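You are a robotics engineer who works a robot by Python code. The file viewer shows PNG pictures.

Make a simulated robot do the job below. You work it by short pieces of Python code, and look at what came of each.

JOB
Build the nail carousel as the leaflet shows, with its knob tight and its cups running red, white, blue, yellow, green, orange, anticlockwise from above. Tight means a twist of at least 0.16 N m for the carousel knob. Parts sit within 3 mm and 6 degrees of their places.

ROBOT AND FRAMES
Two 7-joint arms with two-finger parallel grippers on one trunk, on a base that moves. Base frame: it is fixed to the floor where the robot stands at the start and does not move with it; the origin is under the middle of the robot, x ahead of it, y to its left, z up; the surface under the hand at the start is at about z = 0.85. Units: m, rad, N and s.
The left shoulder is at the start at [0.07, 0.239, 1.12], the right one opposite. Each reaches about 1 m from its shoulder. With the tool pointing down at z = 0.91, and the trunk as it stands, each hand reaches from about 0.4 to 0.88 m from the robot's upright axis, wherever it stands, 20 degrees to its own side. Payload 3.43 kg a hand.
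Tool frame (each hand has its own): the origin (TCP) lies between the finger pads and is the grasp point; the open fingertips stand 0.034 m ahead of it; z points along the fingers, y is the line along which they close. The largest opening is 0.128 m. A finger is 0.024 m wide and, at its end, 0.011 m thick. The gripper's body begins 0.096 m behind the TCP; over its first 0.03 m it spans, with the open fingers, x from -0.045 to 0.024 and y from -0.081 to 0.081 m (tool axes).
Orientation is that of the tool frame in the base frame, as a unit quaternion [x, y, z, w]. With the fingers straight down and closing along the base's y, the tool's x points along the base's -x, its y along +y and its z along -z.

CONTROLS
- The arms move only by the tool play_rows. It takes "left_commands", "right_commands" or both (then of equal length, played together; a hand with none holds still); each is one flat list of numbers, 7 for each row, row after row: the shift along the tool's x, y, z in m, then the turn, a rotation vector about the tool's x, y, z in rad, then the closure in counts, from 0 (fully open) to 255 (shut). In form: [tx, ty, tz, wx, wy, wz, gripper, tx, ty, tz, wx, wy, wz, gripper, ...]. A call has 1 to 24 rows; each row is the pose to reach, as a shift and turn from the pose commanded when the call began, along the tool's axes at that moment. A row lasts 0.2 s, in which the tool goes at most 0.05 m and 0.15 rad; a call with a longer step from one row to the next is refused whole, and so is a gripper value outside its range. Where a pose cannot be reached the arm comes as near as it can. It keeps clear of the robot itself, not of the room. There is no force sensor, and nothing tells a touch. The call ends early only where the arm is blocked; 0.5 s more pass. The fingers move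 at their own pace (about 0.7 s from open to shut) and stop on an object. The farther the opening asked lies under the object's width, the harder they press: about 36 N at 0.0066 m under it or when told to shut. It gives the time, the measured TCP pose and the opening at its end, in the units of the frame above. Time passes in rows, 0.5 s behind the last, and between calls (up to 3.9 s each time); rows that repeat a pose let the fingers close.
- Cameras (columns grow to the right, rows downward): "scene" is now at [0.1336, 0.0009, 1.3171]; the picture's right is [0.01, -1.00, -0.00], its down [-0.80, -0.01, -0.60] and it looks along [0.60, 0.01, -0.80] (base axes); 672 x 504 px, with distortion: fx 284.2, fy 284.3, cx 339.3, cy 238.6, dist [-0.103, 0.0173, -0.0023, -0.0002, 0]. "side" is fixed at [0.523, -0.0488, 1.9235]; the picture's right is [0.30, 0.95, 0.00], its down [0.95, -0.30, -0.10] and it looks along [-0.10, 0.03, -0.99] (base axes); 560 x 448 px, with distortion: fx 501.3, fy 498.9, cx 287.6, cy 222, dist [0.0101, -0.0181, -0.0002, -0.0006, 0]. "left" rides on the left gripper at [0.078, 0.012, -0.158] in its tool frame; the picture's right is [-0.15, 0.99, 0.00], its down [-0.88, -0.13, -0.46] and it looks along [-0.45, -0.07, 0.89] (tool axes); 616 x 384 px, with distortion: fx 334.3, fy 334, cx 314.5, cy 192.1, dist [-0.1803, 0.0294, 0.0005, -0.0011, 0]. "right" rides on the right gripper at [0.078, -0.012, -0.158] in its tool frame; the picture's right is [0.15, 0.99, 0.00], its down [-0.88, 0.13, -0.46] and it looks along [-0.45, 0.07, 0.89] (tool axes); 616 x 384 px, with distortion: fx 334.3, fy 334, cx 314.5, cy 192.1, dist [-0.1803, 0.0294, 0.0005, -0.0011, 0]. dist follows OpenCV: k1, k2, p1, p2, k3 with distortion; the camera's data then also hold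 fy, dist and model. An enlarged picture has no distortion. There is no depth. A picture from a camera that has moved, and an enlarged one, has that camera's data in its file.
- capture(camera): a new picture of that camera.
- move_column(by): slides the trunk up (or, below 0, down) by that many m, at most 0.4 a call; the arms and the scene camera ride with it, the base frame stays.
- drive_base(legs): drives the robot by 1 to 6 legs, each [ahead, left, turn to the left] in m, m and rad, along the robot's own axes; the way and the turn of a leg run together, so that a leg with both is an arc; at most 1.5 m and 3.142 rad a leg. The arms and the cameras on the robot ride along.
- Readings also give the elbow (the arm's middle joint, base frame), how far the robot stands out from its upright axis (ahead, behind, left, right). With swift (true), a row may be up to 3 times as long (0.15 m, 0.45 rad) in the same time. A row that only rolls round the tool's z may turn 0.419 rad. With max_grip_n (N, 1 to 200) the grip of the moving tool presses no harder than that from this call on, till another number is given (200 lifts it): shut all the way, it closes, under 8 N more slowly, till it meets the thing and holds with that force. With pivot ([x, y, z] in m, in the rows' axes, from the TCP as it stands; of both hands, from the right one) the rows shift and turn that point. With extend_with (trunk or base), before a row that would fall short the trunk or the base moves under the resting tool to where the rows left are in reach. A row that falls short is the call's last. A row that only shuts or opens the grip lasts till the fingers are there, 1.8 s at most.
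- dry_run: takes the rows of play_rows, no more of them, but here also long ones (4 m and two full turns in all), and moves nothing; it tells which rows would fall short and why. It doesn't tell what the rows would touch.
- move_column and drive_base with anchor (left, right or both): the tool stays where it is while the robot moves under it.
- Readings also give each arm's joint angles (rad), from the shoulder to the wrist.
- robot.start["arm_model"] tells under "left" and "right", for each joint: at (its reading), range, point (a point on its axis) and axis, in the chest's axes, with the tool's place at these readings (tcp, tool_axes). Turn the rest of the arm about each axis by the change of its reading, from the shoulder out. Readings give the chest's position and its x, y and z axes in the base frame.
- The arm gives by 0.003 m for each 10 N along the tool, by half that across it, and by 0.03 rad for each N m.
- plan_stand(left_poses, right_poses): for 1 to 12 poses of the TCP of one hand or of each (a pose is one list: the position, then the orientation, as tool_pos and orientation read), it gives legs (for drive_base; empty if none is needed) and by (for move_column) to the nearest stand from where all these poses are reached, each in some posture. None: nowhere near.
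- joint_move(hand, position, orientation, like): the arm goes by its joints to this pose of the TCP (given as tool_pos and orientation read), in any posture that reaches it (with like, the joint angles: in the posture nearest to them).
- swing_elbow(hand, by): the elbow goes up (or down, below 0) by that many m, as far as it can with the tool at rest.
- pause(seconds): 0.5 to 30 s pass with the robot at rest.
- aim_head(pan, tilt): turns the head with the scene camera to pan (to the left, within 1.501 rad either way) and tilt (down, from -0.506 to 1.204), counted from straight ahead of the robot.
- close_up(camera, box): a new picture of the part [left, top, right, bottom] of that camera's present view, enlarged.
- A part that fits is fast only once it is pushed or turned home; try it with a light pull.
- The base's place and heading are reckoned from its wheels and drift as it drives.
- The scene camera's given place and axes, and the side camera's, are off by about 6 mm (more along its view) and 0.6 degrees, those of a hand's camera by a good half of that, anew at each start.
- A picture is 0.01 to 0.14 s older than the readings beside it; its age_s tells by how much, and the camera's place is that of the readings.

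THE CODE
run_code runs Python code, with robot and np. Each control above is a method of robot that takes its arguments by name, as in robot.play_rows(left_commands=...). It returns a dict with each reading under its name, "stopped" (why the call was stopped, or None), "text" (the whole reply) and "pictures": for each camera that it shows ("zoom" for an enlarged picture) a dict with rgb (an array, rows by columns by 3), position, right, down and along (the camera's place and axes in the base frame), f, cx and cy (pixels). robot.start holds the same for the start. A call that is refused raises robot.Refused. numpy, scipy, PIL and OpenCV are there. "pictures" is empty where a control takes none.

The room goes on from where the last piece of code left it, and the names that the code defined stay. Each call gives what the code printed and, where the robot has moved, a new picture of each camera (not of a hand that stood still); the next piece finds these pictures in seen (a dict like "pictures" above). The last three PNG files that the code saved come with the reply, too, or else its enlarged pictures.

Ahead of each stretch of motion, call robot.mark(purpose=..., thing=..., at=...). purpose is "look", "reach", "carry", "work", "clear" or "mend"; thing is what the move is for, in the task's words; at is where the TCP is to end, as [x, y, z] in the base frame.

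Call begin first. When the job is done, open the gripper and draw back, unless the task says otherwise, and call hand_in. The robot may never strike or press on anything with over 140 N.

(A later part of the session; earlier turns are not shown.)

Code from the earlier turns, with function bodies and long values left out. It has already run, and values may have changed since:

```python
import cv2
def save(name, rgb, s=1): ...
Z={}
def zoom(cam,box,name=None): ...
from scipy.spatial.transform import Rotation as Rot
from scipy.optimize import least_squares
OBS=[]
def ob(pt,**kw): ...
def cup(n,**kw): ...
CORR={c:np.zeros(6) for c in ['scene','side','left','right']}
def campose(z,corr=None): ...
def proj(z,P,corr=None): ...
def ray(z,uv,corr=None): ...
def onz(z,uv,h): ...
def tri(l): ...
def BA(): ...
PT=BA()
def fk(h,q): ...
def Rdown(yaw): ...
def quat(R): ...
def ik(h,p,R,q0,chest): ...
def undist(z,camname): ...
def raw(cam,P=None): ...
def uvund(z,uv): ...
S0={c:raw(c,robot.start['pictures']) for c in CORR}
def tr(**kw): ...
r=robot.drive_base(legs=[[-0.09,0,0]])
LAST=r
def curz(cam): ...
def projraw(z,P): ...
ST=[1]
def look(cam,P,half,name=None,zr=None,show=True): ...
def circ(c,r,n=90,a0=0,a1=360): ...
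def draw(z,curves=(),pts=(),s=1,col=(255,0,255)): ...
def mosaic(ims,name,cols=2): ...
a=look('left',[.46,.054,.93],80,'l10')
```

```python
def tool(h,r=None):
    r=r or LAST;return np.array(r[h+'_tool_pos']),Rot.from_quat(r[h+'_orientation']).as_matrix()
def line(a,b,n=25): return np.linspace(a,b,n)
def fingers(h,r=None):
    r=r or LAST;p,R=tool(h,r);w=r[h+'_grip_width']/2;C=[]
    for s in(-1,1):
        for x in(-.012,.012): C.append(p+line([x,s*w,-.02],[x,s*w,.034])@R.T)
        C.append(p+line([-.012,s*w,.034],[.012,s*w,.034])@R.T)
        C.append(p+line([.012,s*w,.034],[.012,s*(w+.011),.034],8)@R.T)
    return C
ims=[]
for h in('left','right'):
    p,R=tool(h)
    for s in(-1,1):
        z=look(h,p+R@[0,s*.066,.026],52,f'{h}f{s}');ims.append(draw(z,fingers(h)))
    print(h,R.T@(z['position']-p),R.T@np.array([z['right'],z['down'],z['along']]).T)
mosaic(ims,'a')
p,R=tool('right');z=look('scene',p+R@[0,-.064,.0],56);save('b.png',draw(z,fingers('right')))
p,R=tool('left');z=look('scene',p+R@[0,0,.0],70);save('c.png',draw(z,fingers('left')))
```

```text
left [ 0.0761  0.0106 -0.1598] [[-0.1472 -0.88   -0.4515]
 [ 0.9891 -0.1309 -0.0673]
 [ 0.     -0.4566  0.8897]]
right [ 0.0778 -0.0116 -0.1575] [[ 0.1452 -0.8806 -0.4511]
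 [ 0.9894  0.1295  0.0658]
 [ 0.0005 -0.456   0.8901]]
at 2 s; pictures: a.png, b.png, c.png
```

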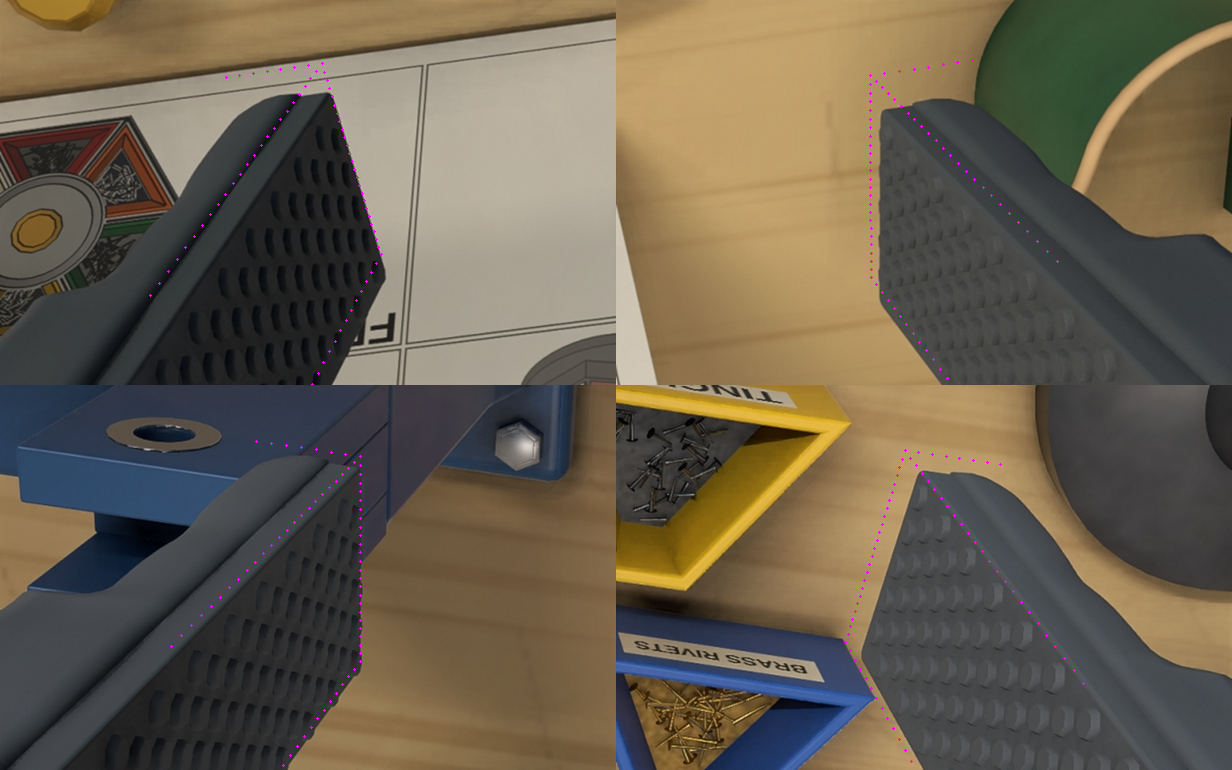

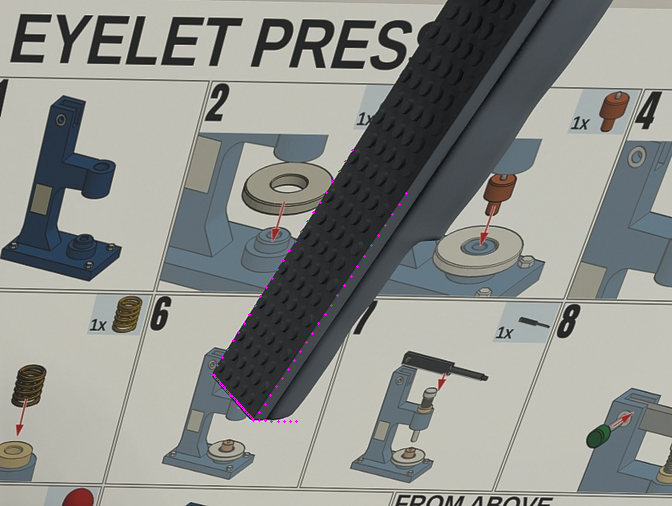

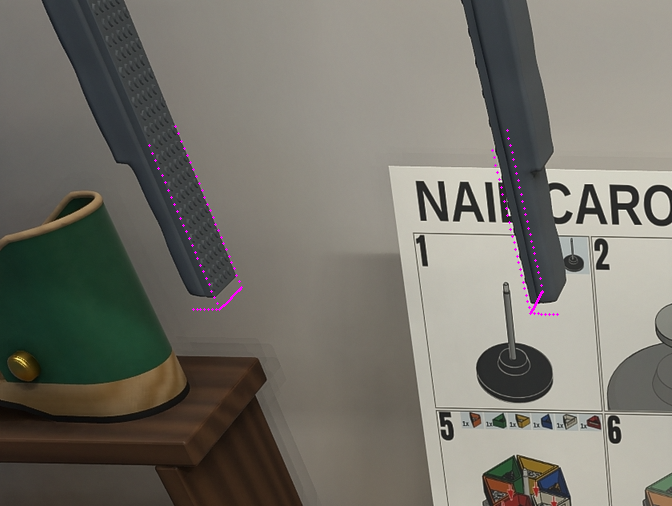

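```python
for c in ('left','right','scene','side'):
    a=S0[c];b=curz(c)
    Ra=np.array([a['right'],a['down'],a['along']]).T;Rb=np.array([b['right'],b['down'],b['along']]).T
    print(c,a['position'],b['position'],b['position']-a['position'],Rot.from_matrix(Rb@Ra.T).as_rotvec())
for h in('left','right'):
    p,R=tool(h,robot.start);print(h,R.T@(S0[h]['position']-p))
    for r in (robot.start,LAST):
        a,b,_=fk(h,r[h+'_joint angles']);print(' fk',np.array(r['chest axes']).T@a+r['chest position'],r[h+'_tool_pos'],r[h+'_orientation'])
print(LAST['robot x, y, heading'])
d=robot.dry_run(left_commands=[0.197,0.088,0.23,0,0,0,140]);print(d['text'])
```

```text
left [0.5738 0.2316 1.3262] [0.4803 0.2311 1.3274] [-0.0935 -0.0005  0.0012] [ 0.0004 -0.0008  0.0005]
right [ 0.3996 -0.2217  1.3268] [ 0.3078 -0.2216  1.3276] [-0.0918  0.0001  0.0008] [-0.0004  0.0009  0.0008]
scene [0.1336 0.0009 1.3171] [0.0406 0.0009 1.3172] [-0.093   0.      0.0001] [ 0.     -0.0002  0.0015]
side [ 0.523  -0.0488  1.9235] [ 0.523  -0.0488  1.9235] [0. 0. 0.] [-0.  0.  0.]
left [ 0.0772  0.0107 -0.1588]
 fk [0.6463 0.2198 1.1711] [0.6507, 0.2209, 1.1672] [0.0, 1.0, 0.0, -0.001]
 fk [0.5521 0.2215 1.1714] [0.5561, 0.2207, 1.1674] [-0.001, 1.0, 0.0, -0.001]
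right [ 0.0788 -0.0118 -0.1586]
 fk [ 0.4742 -0.2108  1.1712] [0.4781, -0.2099, 1.168] [0.0, 1.0, 0.0, -0.001]
 fk [ 0.3809 -0.2096  1.172 ] [0.3853, -0.2098, 1.1699] [-0.001, 1.0, 0.0, -0.001]
[-0.0929, 0.0002, 0.003]
every row is in reach
at 2 s; pictures: scene, side
```

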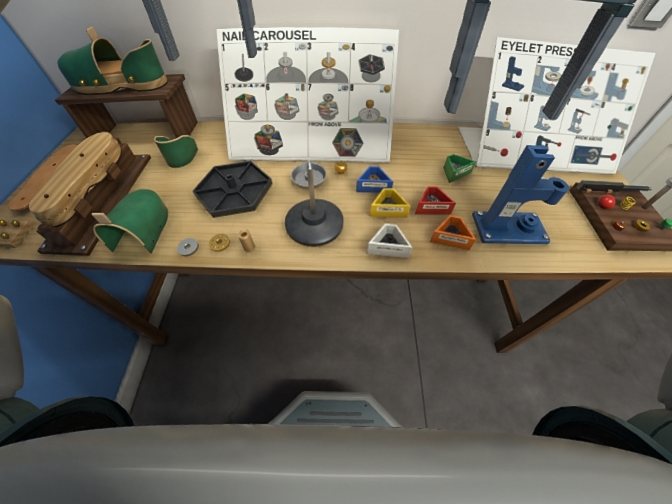

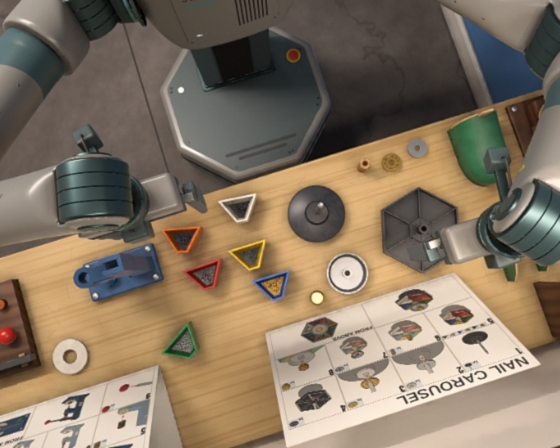

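```python
from scipy.interpolate import PchipInterpolator
from scipy.ndimage import gaussian_filter1d
def orth(R):
    u,s,vt=np.linalg.svd(R);return u@vt
MNT={'left':(np.array([.078,.0117,-.1583]),orth(np.array([[-.1462,.9893,0],[-.8803,-.1302,-.4563],[-.4513,-.0666,.8899]]).T)),
     'right':(np.array([.078,-.0117,-.1583]),orth(np.array([[.1462,.9893,0],[-.8803,.1302,-.4563],[-.4513,.0666,.8899]]).T))}
def toolz(z):
    Rc=orth(np.array([z['right'],z['down'],z['along']]).T);m,Rm=MNT[z['cam']];R=Rc@Rm.T
    return np.array(z['position'])-R@m,R
def meas(h): return toolz(curz(h))
def yawof(R): return np.degrees(np.arctan2(-R[0,1],R[1,1]))
def tiltof(R): return np.array([R[0,2],R[1,2]])
CMD={h:meas(h) for h in('left','right')};YAW={'left':0.,'right':0.};GR={'left':0,'right':0}
def cnt(w): return int(np.clip(round(255*(1-w/0.128)),0,255))
def plan(h,wps,v=0.04,w=7.5,smooth=0.7,vend=None):
    """wps: (pos,yaw,grip[,speed per row]) ; returns list of (p,yaw,grip)"""
    S=[np.r_[CMD[h][0],YAW[h],GR[h]]];T=[0]
    for wp in wps:
        s=np.r_[wp[0],wp[1],wp[2]];vv=wp[3] if len(wp)>3 else v
        T.append(T[-1]+max(np.linalg.norm(s[:3]-S[-1][:3])/vv,abs(s[3]-S[-1][3])/w,0.6));S.append(s)
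    S=np.array(S);T=np.array(T);tt=np.arange(-3,T[-1]+3.001,0.05)
    X=np.stack([np.interp(tt,T,S[:,i]) for i in range(5)],1);X=gaussian_filter1d(X,smooth/0.05,axis=0,mode='nearest')
    t0,t1=-smooth,T[-1]+1.6*smooth;n=int(np.ceil(t1-t0));ts=np.linspace(t0,t1,n+1)[1:]
    Y=np.stack([np.interp(ts,tt,X[:,i]) for i in range(5)],1);Y[-1]=S[-1]
    return Y
TC={'left':np.zeros(3),'right':np.zeros(3)}
def Rcmd(h,y): return Rot.from_rotvec(TC[h]).as_matrix()@Rdown(y)
def torows(h,Y):
    p0,R0=CMD[h];rows=[];prev=np.zeros(3)
    for y in Y:
        rv=Rot.from_matrix(R0.T@Rcmd(h,y[3])).as_rotvec();a=np.linalg.norm(rv)
        if a>1e-6:
            alt=rv*(1-2*np.pi/a)
            if np.linalg.norm(alt-prev)<np.linalg.norm(rv-prev): rv=alt
        prev=rv;rows+=list(R0.T@(y[:3]-p0))+list(rv)+[int(round(y[4]))]
    return [float(x) for x in rows]
def play(dry=False,**kw):
    global LAST
    Ys={h:np.array(kw.pop(h)) for h in('left','right') if h in kw};n=max(len(Y) for Y in Ys.values())
    Ys={h:np.vstack([Y]+[Y[-1:]]*(n-len(Y))) for h,Y in Ys.items()}
    if dry:
        idx=np.unique(np.linspace(0,n-1,min(n,24)).round().astype(int))
        print('dry',n,robot.dry_run(**{h+'_commands':torows(h,Y[idx]) for h,Y in Ys.items()})['text']);return
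    for i in range(0,n,24):
        r=robot.play_rows(**{h+'_commands':torows(h,Y[i:i+24]) for h,Y in Ys.items()},**kw);LAST=r;ST[0]+=1
        for h,Y in Ys.items():
            y=Y[i:i+24][-1];CMD[h]=(y[:3].copy(),Rcmd(h,y[3]));YAW[h]=y[3];GR[h]=y[4]
        if r['stopped']: print('STOPPED',r['text']);raise RuntimeError('stopped')
    for h in Ys: rep(h)
    return r
def rep(h):
    p,R=meas(h);print(h,'t',LAST['clock'],'pos',p,'err mm',((p-CMD[h][0])*1e3).round(1),'read-cam',((np.array(LAST[h+'_tool_pos'])-p)*1e3).round(1),'yaw',round(yawof(R),2),'tilt',tiltof(R),'w',LAST[h+'_grip_width'],'q',LAST[h+'_joint angles'],'chest z',LAST['chest position'][2])
print(CMD)
Y=plan('left',[([.365,.305,.98],-20,cnt(.056)),([.359,.309,.925],-20,cnt(.056),.025)]);print(Y)
play(dry=True,left=Y)
robot.mark(purpose="reach",thing="washer",at=[0.359,0.309,0.886])
r=play(left=Y);print(r['text'],r['pictures'].keys())
```

```text
{'left': (array([0.558 , 0.2195, 1.169 ]), array([[-1.    , -0.001 , -0.0017],
       [-0.001 ,  1.    , -0.0002],
       [ 0.0017, -0.0002, -1.    ]])), 'right': (array([ 0.3854, -0.2099,  1.1691]), array([[-1.    , -0.001 , -0.0023],
       [-0.001 ,  1.    , -0.0005],
       [ 0.0023, -0.0005, -1.    ]]))}
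[[  0.547    0.2244   1.1581  -1.1498   8.2208]
 [  0.5262   0.2336   1.1378  -3.2983  23.5825]
 [  0.5013   0.2446   1.1135  -5.8751  42.0072]
 [  0.4761   0.2558   1.0887  -8.4912  60.7123]
 [  0.4508   0.267    1.064  -11.1081  79.4229]
 [  0.4256   0.2782   1.0393 -13.7246  98.131 ]
 [  0.4005   0.2893   1.0146 -16.3171 116.6672]
 [  0.3783   0.2992   0.9901 -18.5837 132.8733]
 [  0.3656   0.3051   0.9664 -19.7612 141.2926]
 [  0.3612   0.3075   0.9445 -19.988  142.9143]
 [  0.3595   0.3087   0.9298 -19.9999 142.9993]
 [  0.359    0.309    0.925  -20.     143.    ]]
dry 12 every row is in reach
left t 5.7 pos [0.3559 0.3095 0.9237] err mm [-3.1  0.5 -1.3] read-cam [-1.2  0.8  0. ] yaw -19.9 tilt [0.0004 0.0038] w 0.0571 q [1.77, 1.108, -1.679, 2.299, -1.464, 1.566, -2.306] chest z 1.1207
clock: 5.7
left_tool_pos: [0.3547, 0.3103, 0.9237]
left_orientation: [0.173, 0.985, 0.001, 0.0]
left_grip_width: 0.0571
left_joint angles: [1.77, 1.108, -1.679, 2.299, -1.464, 1.566, -2.306]
left_elbow: [0.1942, 0.6092, 1.1598]
right_tool_pos: [0.3862, -0.2106, 1.1694]
right_orientation: [-0.001, 1.0, 0.0, -0.001]
right_grip_width: 0.1279
right_joint angles: [1.922, 0.716, -1.201, 1.927, -1.072, 2.009, -1.766]
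right_elbow: [0.2974, -0.4963, 1.2519]
left joints allow a turn about the tool's z of: [0.698, -5.236]
trunk travel left (down, up): [-0.6, 0.34]
robot x, y, heading: [-0.0929, 0.0002, 0.003]
stands out: [0.526, 0.299, 0.679, 0.576]
chest position: [-0.0874, 0.0007, 1.1207]
chest axes: [[1.0, 0.0015, -0.0035], [-0.0015, 1.0, -0.0005], [0.0035, 0.0005, 1.0]]
head pan, tilt: [0.014, 0.922] dict_keys([])
at 6 s; pictures: scene, left, side
```

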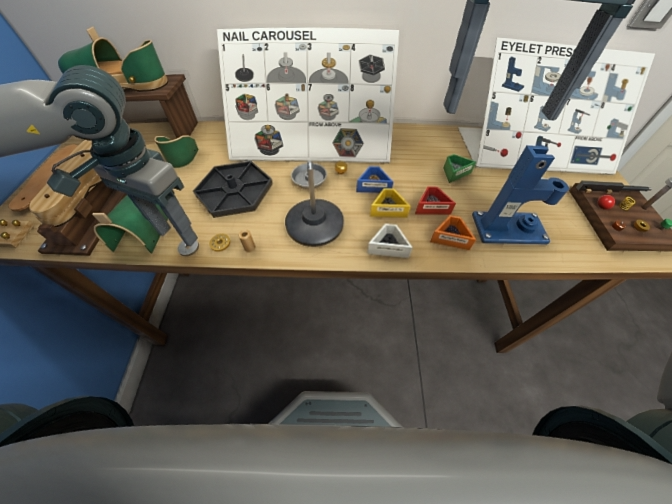

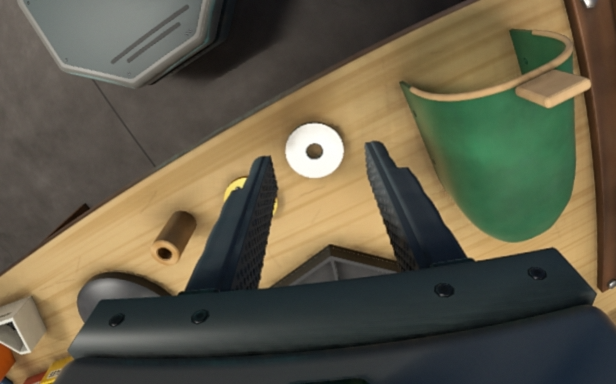

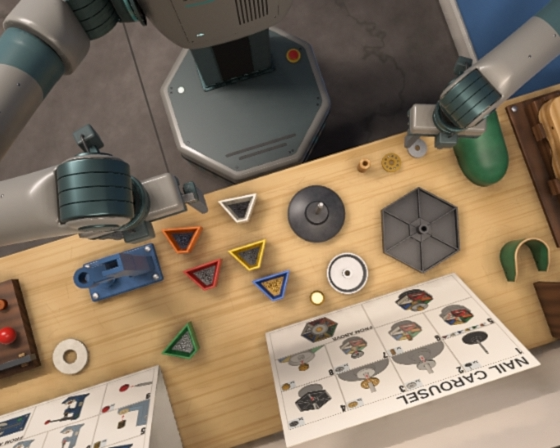

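```python
LAST=robot.capture(camera='left') if False else LAST
def toolc(h): return meas(h)
def fingers(h,w=None):
    p,R=meas(h);w=(w or LAST[h+'_grip_width'])/2;C=[]
    for s in(-1,1):
        for x in(-.011,.011): C.append(p+line([x,s*w,-.02],[x,s*w,.034])@R.T)
        C.append(p+line([-.011,s*w,.034],[.011,s*w,.034])@R.T)
    return C
print(meas('left'))
a=look('left',PT['washer']+[0,0,.01],85,'l11');save('a.png',draw(a,fingers('left'),pts=[PT['washer']],s=2))
a=look('scene',[.36,.285,.875],56,'s12');save('b.png',draw(a,fingers('left'),pts=[PT['washer'],PT['bearing']],s=2))
a=look('left',PT['spacer'],52,'l12');save('c.png',draw(a,pts=[PT['spacer']]))
```

```text
(array([0.3559, 0.3095, 0.9237]), array([[-0.9403,  0.3404,  0.0004],
       [ 0.3404,  0.9403,  0.0038],
       [ 0.0009,  0.0037, -1.    ]]))
at 6 s; pictures: a.png, b.png, c.png
```

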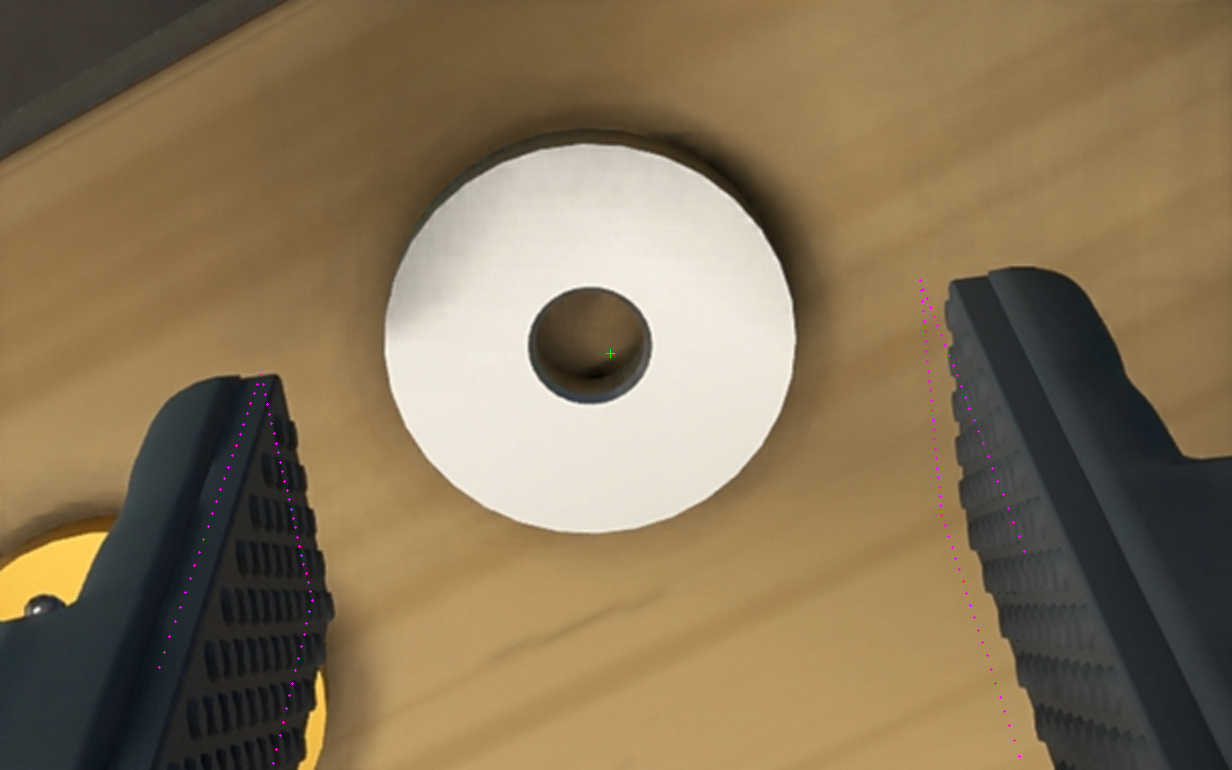

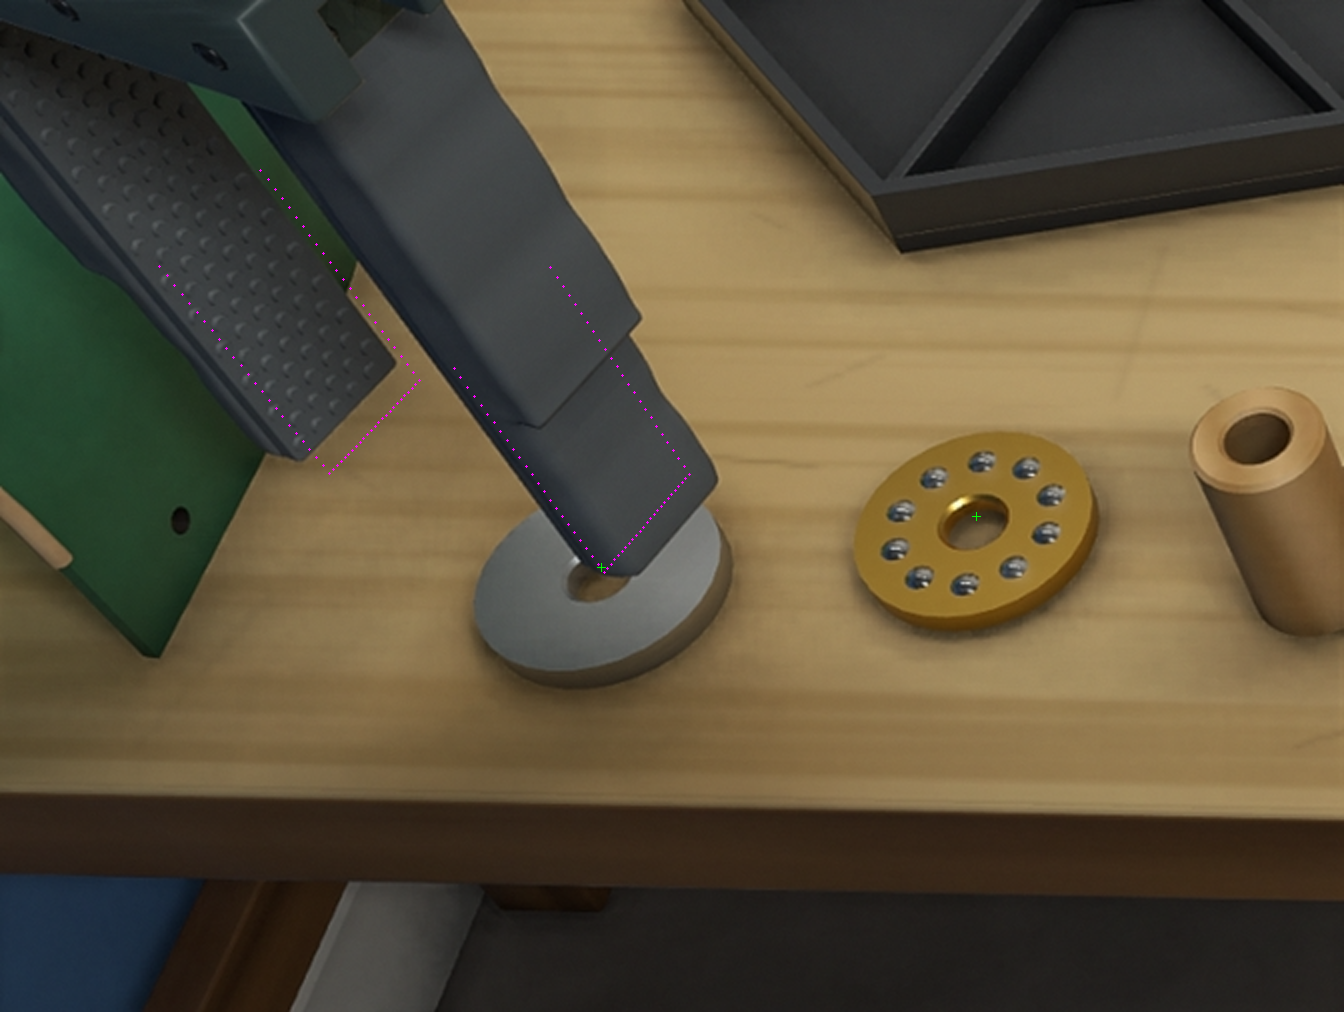

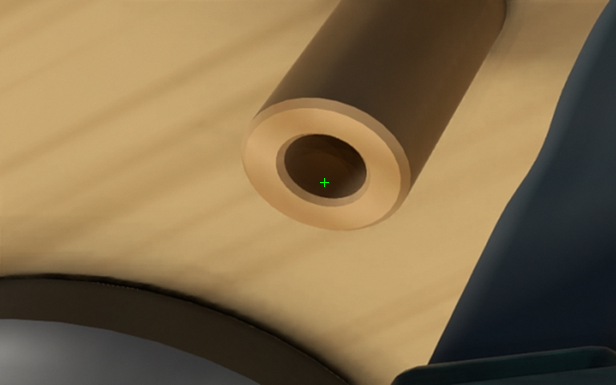

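```python
def half(u,v,s=2): return ((u+.5)/s-.5,(v+.5)/s-.5)
for k in Z: Z[k].setdefault('st',0)
ob('washer',s10=(168,277),l11=half(590,345),s12=half(598,579))
ob('bearing',s10=(360,250),s12=half(973,522))
ob('spacer',s10=(505,207),l12=(323,164),s12=half(1258,435))
ob('tip',s11=(329,104),l10=(173,80));ob('postbase',s11=(352,386),l10=(361,109));ob('knob',s11=(505,119))
OBS[:]=[o for o in OBS if (o[0],o[1]) not in [('blueFR','r3'),('yellowFR','r3'),('redFL','r3'),('redFR','r3'),('orangeFL','t4'),('greenFL','s3')]]
FOB=[]
def fob(k,T,w,s,sx,uv): FOB.append((k,T,w,s,sx,np.array(uv,float)))
for k,s,a,b in [('leftf-1',-1,(331,94),(385,274)),('leftf1',1,(266,110),(264,299)),('rightf-1',-1,(357,82),(361,285)),('rightf1',1,(303,87),(246,271))]:
    fob(k,toolz(Z[k]),.128,s,1,a);fob(k,toolz(Z[k]),.128,s,-1,b)
T=toolz(Z['l11']);fob('l11',T,.0571,-1,1,half(278,375));fob('l11',T,.0571,1,1,half(951,281))
fob('s12',T,.0571,1,1,half(305,457));fob('s12',T,.0571,1,-1,half(396,362))
FP=np.array([.0108,.0007,.034]);OFF0=np.zeros(3)
def BA(verbose=True):
    global FP,OFF0
    names=sorted({o[0] for o in OBS if sum(p[0]==o[0] for p in OBS)>1}); cams=list(CORR);O=[o for o in OBS if o[0] in names]
    P0=np.array([tri([(Z[k],uv) for n,k,uv in O if n==m]) for m in names])
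    sig={'scene':(.0045,.007),'side':(.0045,.007),'left':(.0025,.004),'right':(.0025,.004)}
    keys=sorted({o[1] for o in O}|{o[0] for o in FOB})
    base={k:(np.array(Z[k]['position']),orth(np.array([Z[k]['right'],Z[k]['down'],Z[k]['along']]).T)) for k in keys}
    def f(x):
        fp=x[24:27];of=x[27:30];P=dict(zip(names,x[30:].reshape(-1,3)));Ro=Rot.from_rotvec([0,0,of[2]]).as_matrix()
        cr={c:(x[6*i:6*i+3],Rot.from_rotvec(x[6*i+3:6*i+6]).as_matrix()) for i,c in enumerate(cams)};cp={}
        for k in keys:
            p,R=base[k];t,Rc=cr[Z[k]['cam']];p=p+R@t;R=R@Rc
            if Z[k]['st']==0 and Z[k]['cam']!='side': p=Ro@p+[of[0],of[1],0];R=Ro@R
            cp[k]=(p,R)
        def e(k,X,uv,s0):
            z=Z[k];q=(X-cp[k][0])@cp[k][1];sg=np.hypot(1.0,s0*z['f']/q[2])
            return (z['f']*q[:2]/q[2]+[z['cx'],z['cy']]-uv)/sg
        r=[e(k,P[n],uv,.0002) for n,k,uv in O]
        r+=[e(k,T[0]+T[1]@[sx*fp[0],s*(w/2+fp[1]),fp[2]],uv,.0003) for k,T,w,s,sx,uv in FOB]
        r+=[np.r_[x[6*i:6*i+3]/sig[c][0],x[6*i+3:6*i+6]/sig[c][1]] for i,c in enumerate(cams)]
        r+=[(fp-[.0108,.0007,.034])/[.001,.001,.0007],of/[.002,.002,.003]]
        return np.concatenate(r)
    s=least_squares(f,np.r_[np.concatenate([CORR[c] for c in cams]),FP,OFF0,P0.ravel()],loss='soft_l1',x_scale=1e-3,max_nfev=40)
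    for i,c in enumerate(cams): CORR[c]=s.x[6*i:6*i+6]
    FP=s.x[24:27];OFF0=s.x[27:30]
    res=f(s.x)[:2*len(O)+2*len(FOB)].reshape(-1,2)
    print('rms',res.std(),[(o[0],o[1] if isinstance(o[1],str) else 'F',r.round(1)) for o,r in zip(O+FOB,res) if np.abs(r).max()>2]);print(CORR,FP,OFF0)
    return dict(zip(names,s.x[30:].reshape(-1,3)))
PT=BA()
for k in ['washer','bearing','spacer','tip','postbase','trayhub','knob','dishhub']: print(k,PT[k])
# washer thickness and table height
z=Z['l11'];h=PT['washer'][2]
print('OD',np.linalg.norm(onz(z,half(385,338),h)-onz(z,half(796,338),h)),'hole',np.linalg.norm(onz(z,half(528,345),h)-onz(z,half(652,345),h)),np.linalg.norm(onz(z,half(536,345),h)-onz(z,half(644,345),h)))
ims=[]
for k in('s12','s10'):
    c=PT['washer'];b=PT['bearing'];sp=PT['spacer']
    ims.append(draw(Z[k],[circ(c,.021,40),circ([c[0],c[1],.85],.021,20,90,270),circ(b,.021,40),circ([b[0],b[1],.85],.021,20,90,270),circ([sp[0],sp[1],.85],.011,20,90,270)],s=2))
save('a.png',ims[1])
```

```text
rms 0.6917171899310912 [('tip', 't2', array([-0.3, -2.7])), ('knob', 'l1', array([-2. ,  0.4])), ('blueFL', 's3', array([ 2.3, -0.3])), ('yellowBL', 's3', array([ 2.1, -0.6])), ('yellowFL', 'r3', array([2.9, 0.1])), ('redBL', 'l1', array([ 0.7, -2.4])), ('whiteBL', 't4', array([-0.5, -2.5])), ('washer', 's12', array([ 0.4, -2.2]))]
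{'scene': array([ 0.0038,  0.0036, -0.0007,  0.0006,  0.0082, -0.0079]), 'side': array([ 0.0019, -0.0022,  0.0005, -0.0048,  0.0029,  0.0007]), 'left': array([-0.0039, -0.0007, -0.0032,  0.0023,  0.0013,  0.002 ]), 'right': array([ 0.0005, -0.0001,  0.0015,  0.0023,  0.0015, -0.0013])} [0.0115 0.001  0.034 ] [-0.0011 -0.0003  0.0008]
washer [0.3563 0.3058 0.8554]
bearing [0.3695 0.2419 0.8555]
spacer [0.3602 0.178  0.8944]
tip [0.4266 0.0511 1.0133]
postbase [0.4272 0.0517 0.8851]
trayhub [0.527  0.2509 0.89  ]
knob [ 0.5945 -0.0025  0.8762]
dishhub [0.5666 0.0739 0.8638]
OD 0.04205744473580186 hole 0.012706814588652589 0.011067225543199461
at 6 s; pictures: a.png
```

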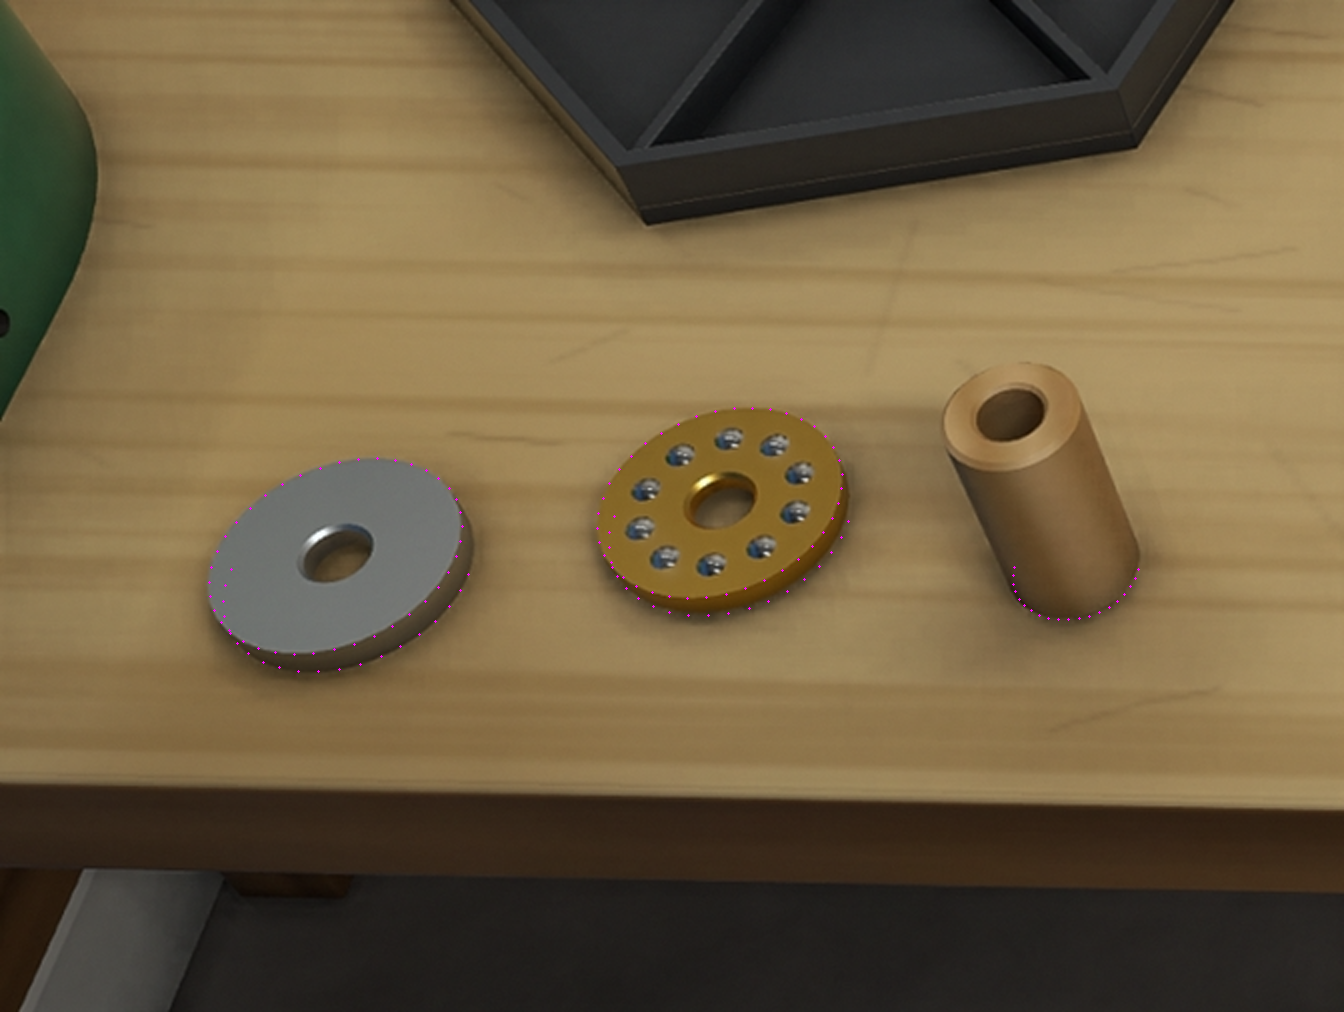

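```python
def rebase(h):
    p,R=meas(h);CMD[h]=(p,CMD[h][1])
def lin(h,p,yaw=None,g=None,n=4):
    a=np.r_[CMD[h][0],YAW[h],GR[h]];b=np.r_[p,YAW[h] if yaw is None else yaw,GR[h] if g is None else g]
    t=np.arange(1,n+1)/n;t=0.5*t+0.5*(3*t*t-2*t**3)
    return a+(b-a)*t[:,None]
rebase('left')
Y=plan('left',[([.3563,.3060,.905],-20,cnt(.054),.015),([.3563,.3058,.8850],-20,cnt(.052),.012)],smooth=.5)
r=play(left=Y)
a=look('left',PT['washer'],75,'l13');save('a.png',draw(a,fingers('left'),pts=[PT['washer']],s=2))
a=look('scene',[.36,.295,.865],56,'s13');save('b.png',draw(a,fingers('left'),pts=[PT['washer'],PT['bearing']],s=2))
```

```text
left t 7.2 pos [0.3585 0.3079 0.887 ] err mm [2.2 2.1 2. ] read-cam [-1.2 -0.1 -1.2] yaw -19.89 tilt [-0.0026  0.0028] w 0.052 q [1.691, 1.098, -1.705, 2.297, -1.552, 1.517, -2.293] chest z 1.1207
at 7 s; pictures: scene, left, side, a.png, b.png
```

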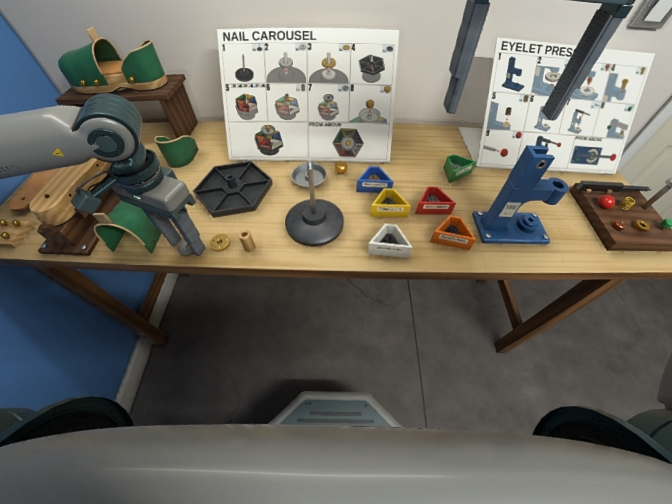

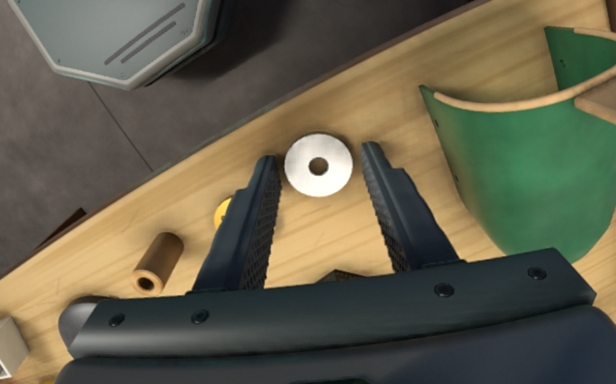

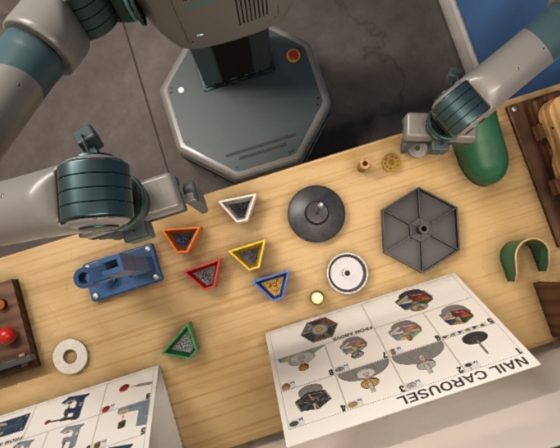

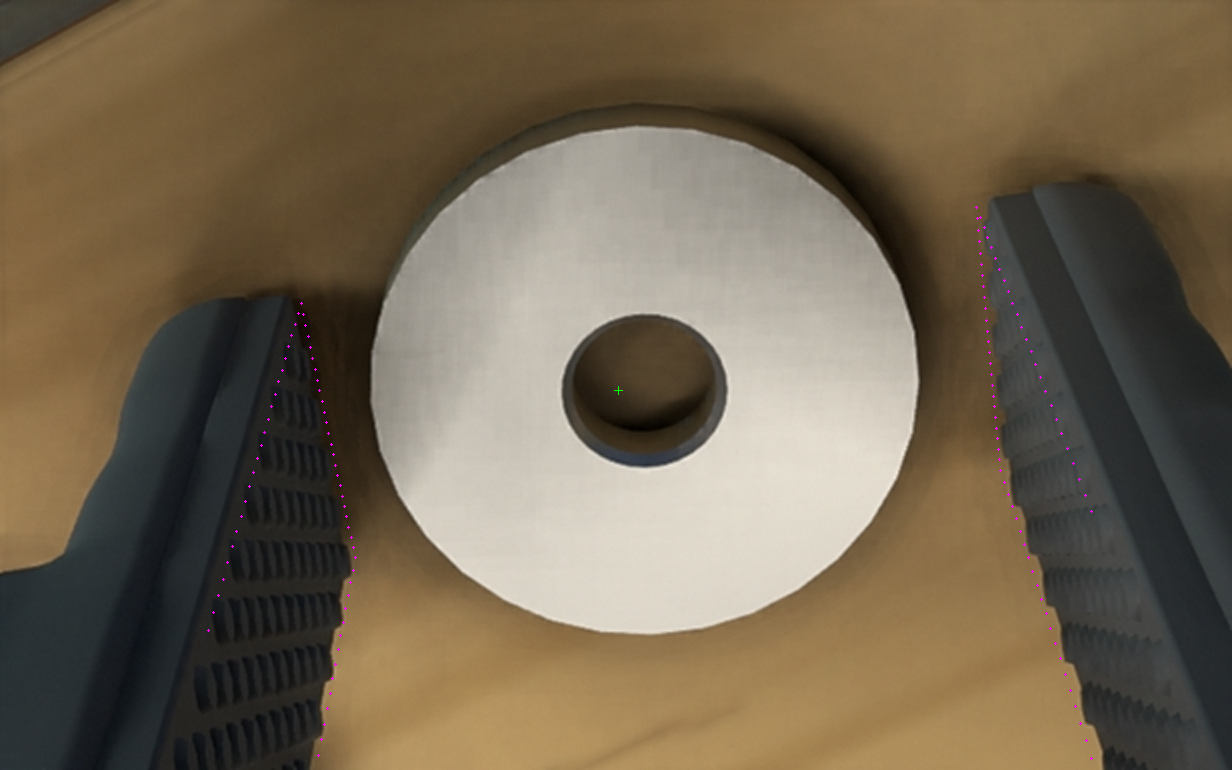

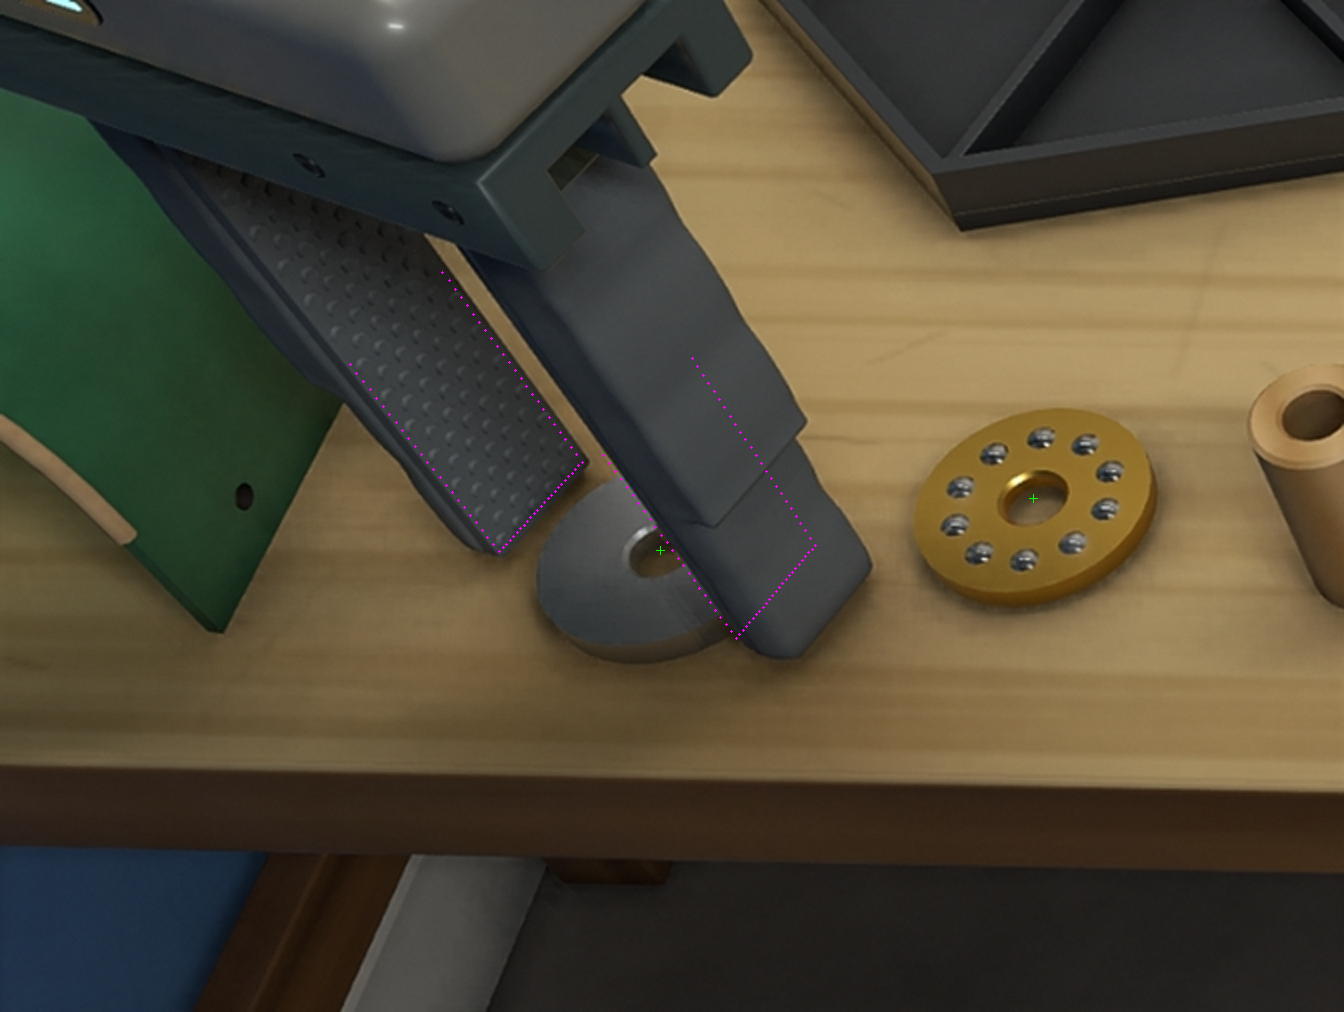

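```python
print(meas('left'),toolz(Z['l13'])[0]);print(meas('right')[0],CMD['right'][0],toolz(Z['rightf1'])[0])
a=look('left',PT['washer'],75,'l14');save('a.png',draw(a,fingers('left'),pts=[PT['washer']],s=2))
print(a['position'],Z['l13']['position'],a['age_s'],Z['l13']['age_s'],curz('scene')['position'],Z['s13']['position'],Z['s12']['position'])
print(LAST['text'])
```

```text
(array([0.3585, 0.3079, 0.887 ]), array([[-0.9403,  0.3403, -0.0026],
       [ 0.3403,  0.9403,  0.0028],
       [ 0.0034,  0.0018, -1.    ]])) [0.3585 0.3079 0.887 ]
[ 0.3872 -0.2103  1.1701] [ 0.3854 -0.2099  1.1691] [ 0.3854 -0.2099  1.1691]
[0.2895 0.345  1.0456] [0.2895 0.345  1.0456] 0.021 0.021 [0.0399 0.0017 1.3177] [0.0399 0.0017 1.3177] [0.0399 0.0017 1.3177]
clock: 7.2
left_tool_pos: [0.3573, 0.3078, 0.8858]
left_orientation: [0.172, 0.985, 0.001, -0.001]
left_grip_width: 0.052
left_joint angles: [1.691, 1.098, -1.705, 2.297, -1.552, 1.517, -2.293]
left_elbow: [0.2001, 0.6049, 1.1418]
right_tool_pos: [0.3862, -0.2106, 1.1694]
right_orientation: [-0.001, 1.0, 0.0, -0.001]
right_grip_width: 0.1279
right_joint angles: [1.922, 0.716, -1.201, 1.927, -1.072, 2.009, -1.765]
right_elbow: [0.2974, -0.4963, 1.2519]
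left joints allow a turn about the tool's z of: [0.698, -5.236]
trunk travel left (down, up): [-0.6, 0.34]
robot x, y, heading: [-0.0929, 0.0002, 0.003]
stands out: [0.525, 0.299, 0.677, 0.576]
chest position: [-0.0874, 0.0007, 1.1207]
chest axes: [[1.0, 0.0015, -0.0035], [-0.0015, 1.0, -0.0005], [0.0035, 0.0005, 1.0]]
head pan, tilt: [0.014, 0.922]
at 7 s; pictures: a.png
```

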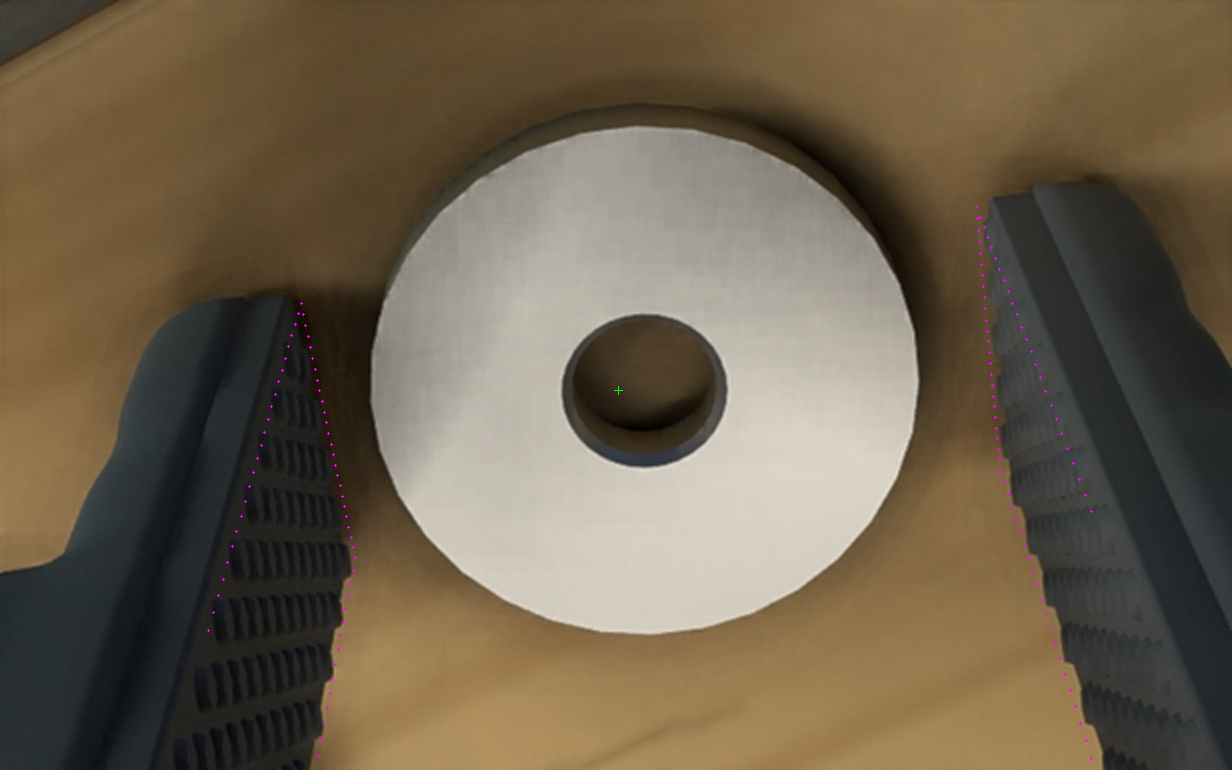

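```python
ob('washer',l13=half(645,390),s13=half(661,553));ob('bearing',s13=half(1034,498))
FOB[:]=[]
def fob(k,hk,w,s,sx,uv): FOB.append((k,hk,w,s,sx,np.array(uv,float)))
for k,s,a,b in [('leftf-1',-1,(331,94),(385,274)),('leftf1',1,(266,110),(264,299)),('rightf-1',-1,(357,82),(361,285)),('rightf1',1,(303,87),(246,271))]:
    fob(k,k,.128,s,1,a);fob(k,k,.128,s,-1,b)
fob('l11','l11',.0571,-1,1,half(278,375));fob('l11','l11',.0571,1,1,half(951,281))
fob('s12','l11',.0571,1,1,half(305,457));fob('s12','l11',.0571,1,-1,half(396,362))
fob('l13','l13',.052,-1,1,half(290,295));fob('l13','l13',.052,1,1,half(990,198))
fob('s13','l13',.052,1,1,half(499,555));fob('s13','l13',.052,1,-1,half(588,461))
READ={('left',0):np.array(robot.start['left_tool_pos']),('right',0):np.array(robot.start['right_tool_pos']),('left',1):np.array([0.5561,0.2207,1.1674]),('right',1):np.array([.3858,-.2102,1.1697]),('left',2):np.array([0.3547,0.3103,0.9237]),('left',3):np.array([0.3573,0.3078,0.8858])}
print({k:(v['cam'],v['st']) for k,v in Z.items()})
def Rz_(z): return orth(np.array([z['right'],z['down'],z['along']]).T)
SCN=[(np.array(Z[k]['position']),Rz_(Z[k])) for k in('s10','s12')]
def scenepose(): return np.mean([s[0] for s in SCN],0),orth(np.mean([s[1] for s in SCN],0))
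def basepose(z):
    if z['cam']=='scene' and z['st']>0: return scenepose()
    p=np.array(z['position'],float);k=(z['cam'],z['st'])
    if k in READ: p=p+0.5*(READ[k]-toolz(z)[0])
    return p,Rz_(z)
DEL={}
def campose(z,corr=None):
    p,R=basepose(z);d=DEL.get((z['cam'],z.get('st')) if z['cam']!='scene' or z['st']==0 else None)
    if d is not None: p=p+d[:3];R=Rot.from_rotvec(d[3:]).as_matrix()@R
    c=CORR[z['cam']];return p+R@c[:3],R@Rot.from_rotvec(c[3:]).as_matrix()
def toolp(z):
    p,R=basepose(z);d=DEL.get((z['cam'],z['st']))
    if d is not None: p=p+d[:3];R=Rot.from_rotvec(d[3:]).as_matrix()@R
    m,Rm=MNT[z['cam']];Rt=R@Rm.T;return p-Rt@m,Rt
def curz(cam):
    z=dict(robot.capture(camera=cam)['pictures'][cam]);z['cam']=cam;z['st']=ST[0];return z
def meas(h): return toolp(curz(h))
from scipy.sparse import lil_matrix
def BA():
    global FP,OFF0
    names=sorted({o[0] for o in OBS if sum(p[0]==o[0] for p in OBS)>1}); cams=list(CORR);O=[o for o in OBS if o[0] in names]
    P0=np.array([tri([(Z[k],uv) for n,k,uv in O if n==m]) for m in names])
    sig={'scene':(.004,.007),'side':(.004,.007),'left':(.0022,.004),'right':(.0022,.004)}
    keys=sorted({o[1] for o in O}|{o[0] for o in FOB}|{o[1] for o in FOB})
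    sts=sorted({(Z[k]['cam'],Z[k]['st']) for k in keys if Z[k]['cam'] in('left','right') or (Z[k]['cam']=='scene' and Z[k]['st']==0)})
    base={k:basepose(Z[k]) for k in keys};n0=30+6*len(sts)
    def f(x):
        fp=x[24:27];of=x[27:30];P=dict(zip(names,x[n0:].reshape(-1,3)));Ro=Rot.from_rotvec([0,0,of[2]]).as_matrix()
        D=x[30:n0].reshape(-1,6);DR=Rot.from_rotvec(D[:,3:]).as_matrix();C=x[:24].reshape(4,6);CR=Rot.from_rotvec(C[:,3:]).as_matrix();cp={};tp={}
        for k in keys:
            p,R=base[k];c=Z[k]['cam'];s=(c,Z[k]['st'])
            if s in sts: j=sts.index(s);p=p+D[j,:3];R=DR[j]@R
            if s[1]==0 and c!='side': p=Ro@p+[of[0],of[1],0];R=Ro@R
            if c in MNT: Rt=R@MNT[c][1].T;tp[k]=(p-Rt@MNT[c][0],Rt)
            i=cams.index(c);cp[k]=(p+R@C[i,:3],R@CR[i])
        def e(k,X,uv,s0):
            z=Z[k];q=(X-cp[k][0])@cp[k][1];sg=np.hypot(1.0,s0*z['f']/q[2])
            return (z['f']*q[:2]/q[2]+[z['cx'],z['cy']]-uv)/sg
        r=[e(k,P[n],uv,.0001) for n,k,uv in O]
        r+=[e(k,tp[hk][0]+tp[hk][1]@[sx*fp[0],s*(w/2+fp[1]),fp[2]],uv,.00025) for k,hk,w,s,sx,uv in FOB]
        r+=[np.r_[C[i,:3]/sig[c][0],C[i,3:]/sig[c][1]] for i,c in enumerate(cams)]
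        r+=[(fp-[.0112,.0007,.034])/[.001,.001,.0007],of/[.001,.001,.002],(D/([.0006]*3+[.001]*3)).ravel()]
        return np.concatenate(r)
    x0=np.r_[np.concatenate([CORR[c] for c in cams]),FP,OFF0,np.concatenate([DEL.get(s,np.zeros(6)) for s in sts]),P0.ravel()]
    s=least_squares(f,x0,loss='soft_l1',f_scale=2,x_scale=1e-3,max_nfev=15)
    for i,c in enumerate(cams): CORR[c]=s.x[6*i:6*i+6]
    FP=s.x[24:27];OFF0=s.x[27:30]
    for j,k in enumerate(sts): DEL[k]=s.x[30+6*j:36+6*j]
    res=f(s.x)[:2*len(O)+2*len(FOB)].reshape(-1,2)
    print('rms',res.std(),[(o[0],o[1],r.round(1)) for o,r in zip(O+FOB,res) if np.abs(r).max()>2.5]);print(CORR,FP,OFF0)
    return dict(zip(names,s.x[n0:].reshape(-1,3)))
PT=BA();print(DEL)
for k in ['washer','bearing','spacer','tip','postbase','trayhub','knob','dishhub']: print(k,PT[k])
for k in('l11','l13'):
    p,R=toolp(Z[k]);print(p,R.T@(PT['washer']-p))
```

```text
Traceback (most recent call last):
  File "code19", line 12, in <module>
    print({k:(v['cam'],v['st']) for k,v in Z.items()})
              ~^^^^^^^
KeyError: 'cam'
at 7 s; pictures: none, as the robot has not moved
```

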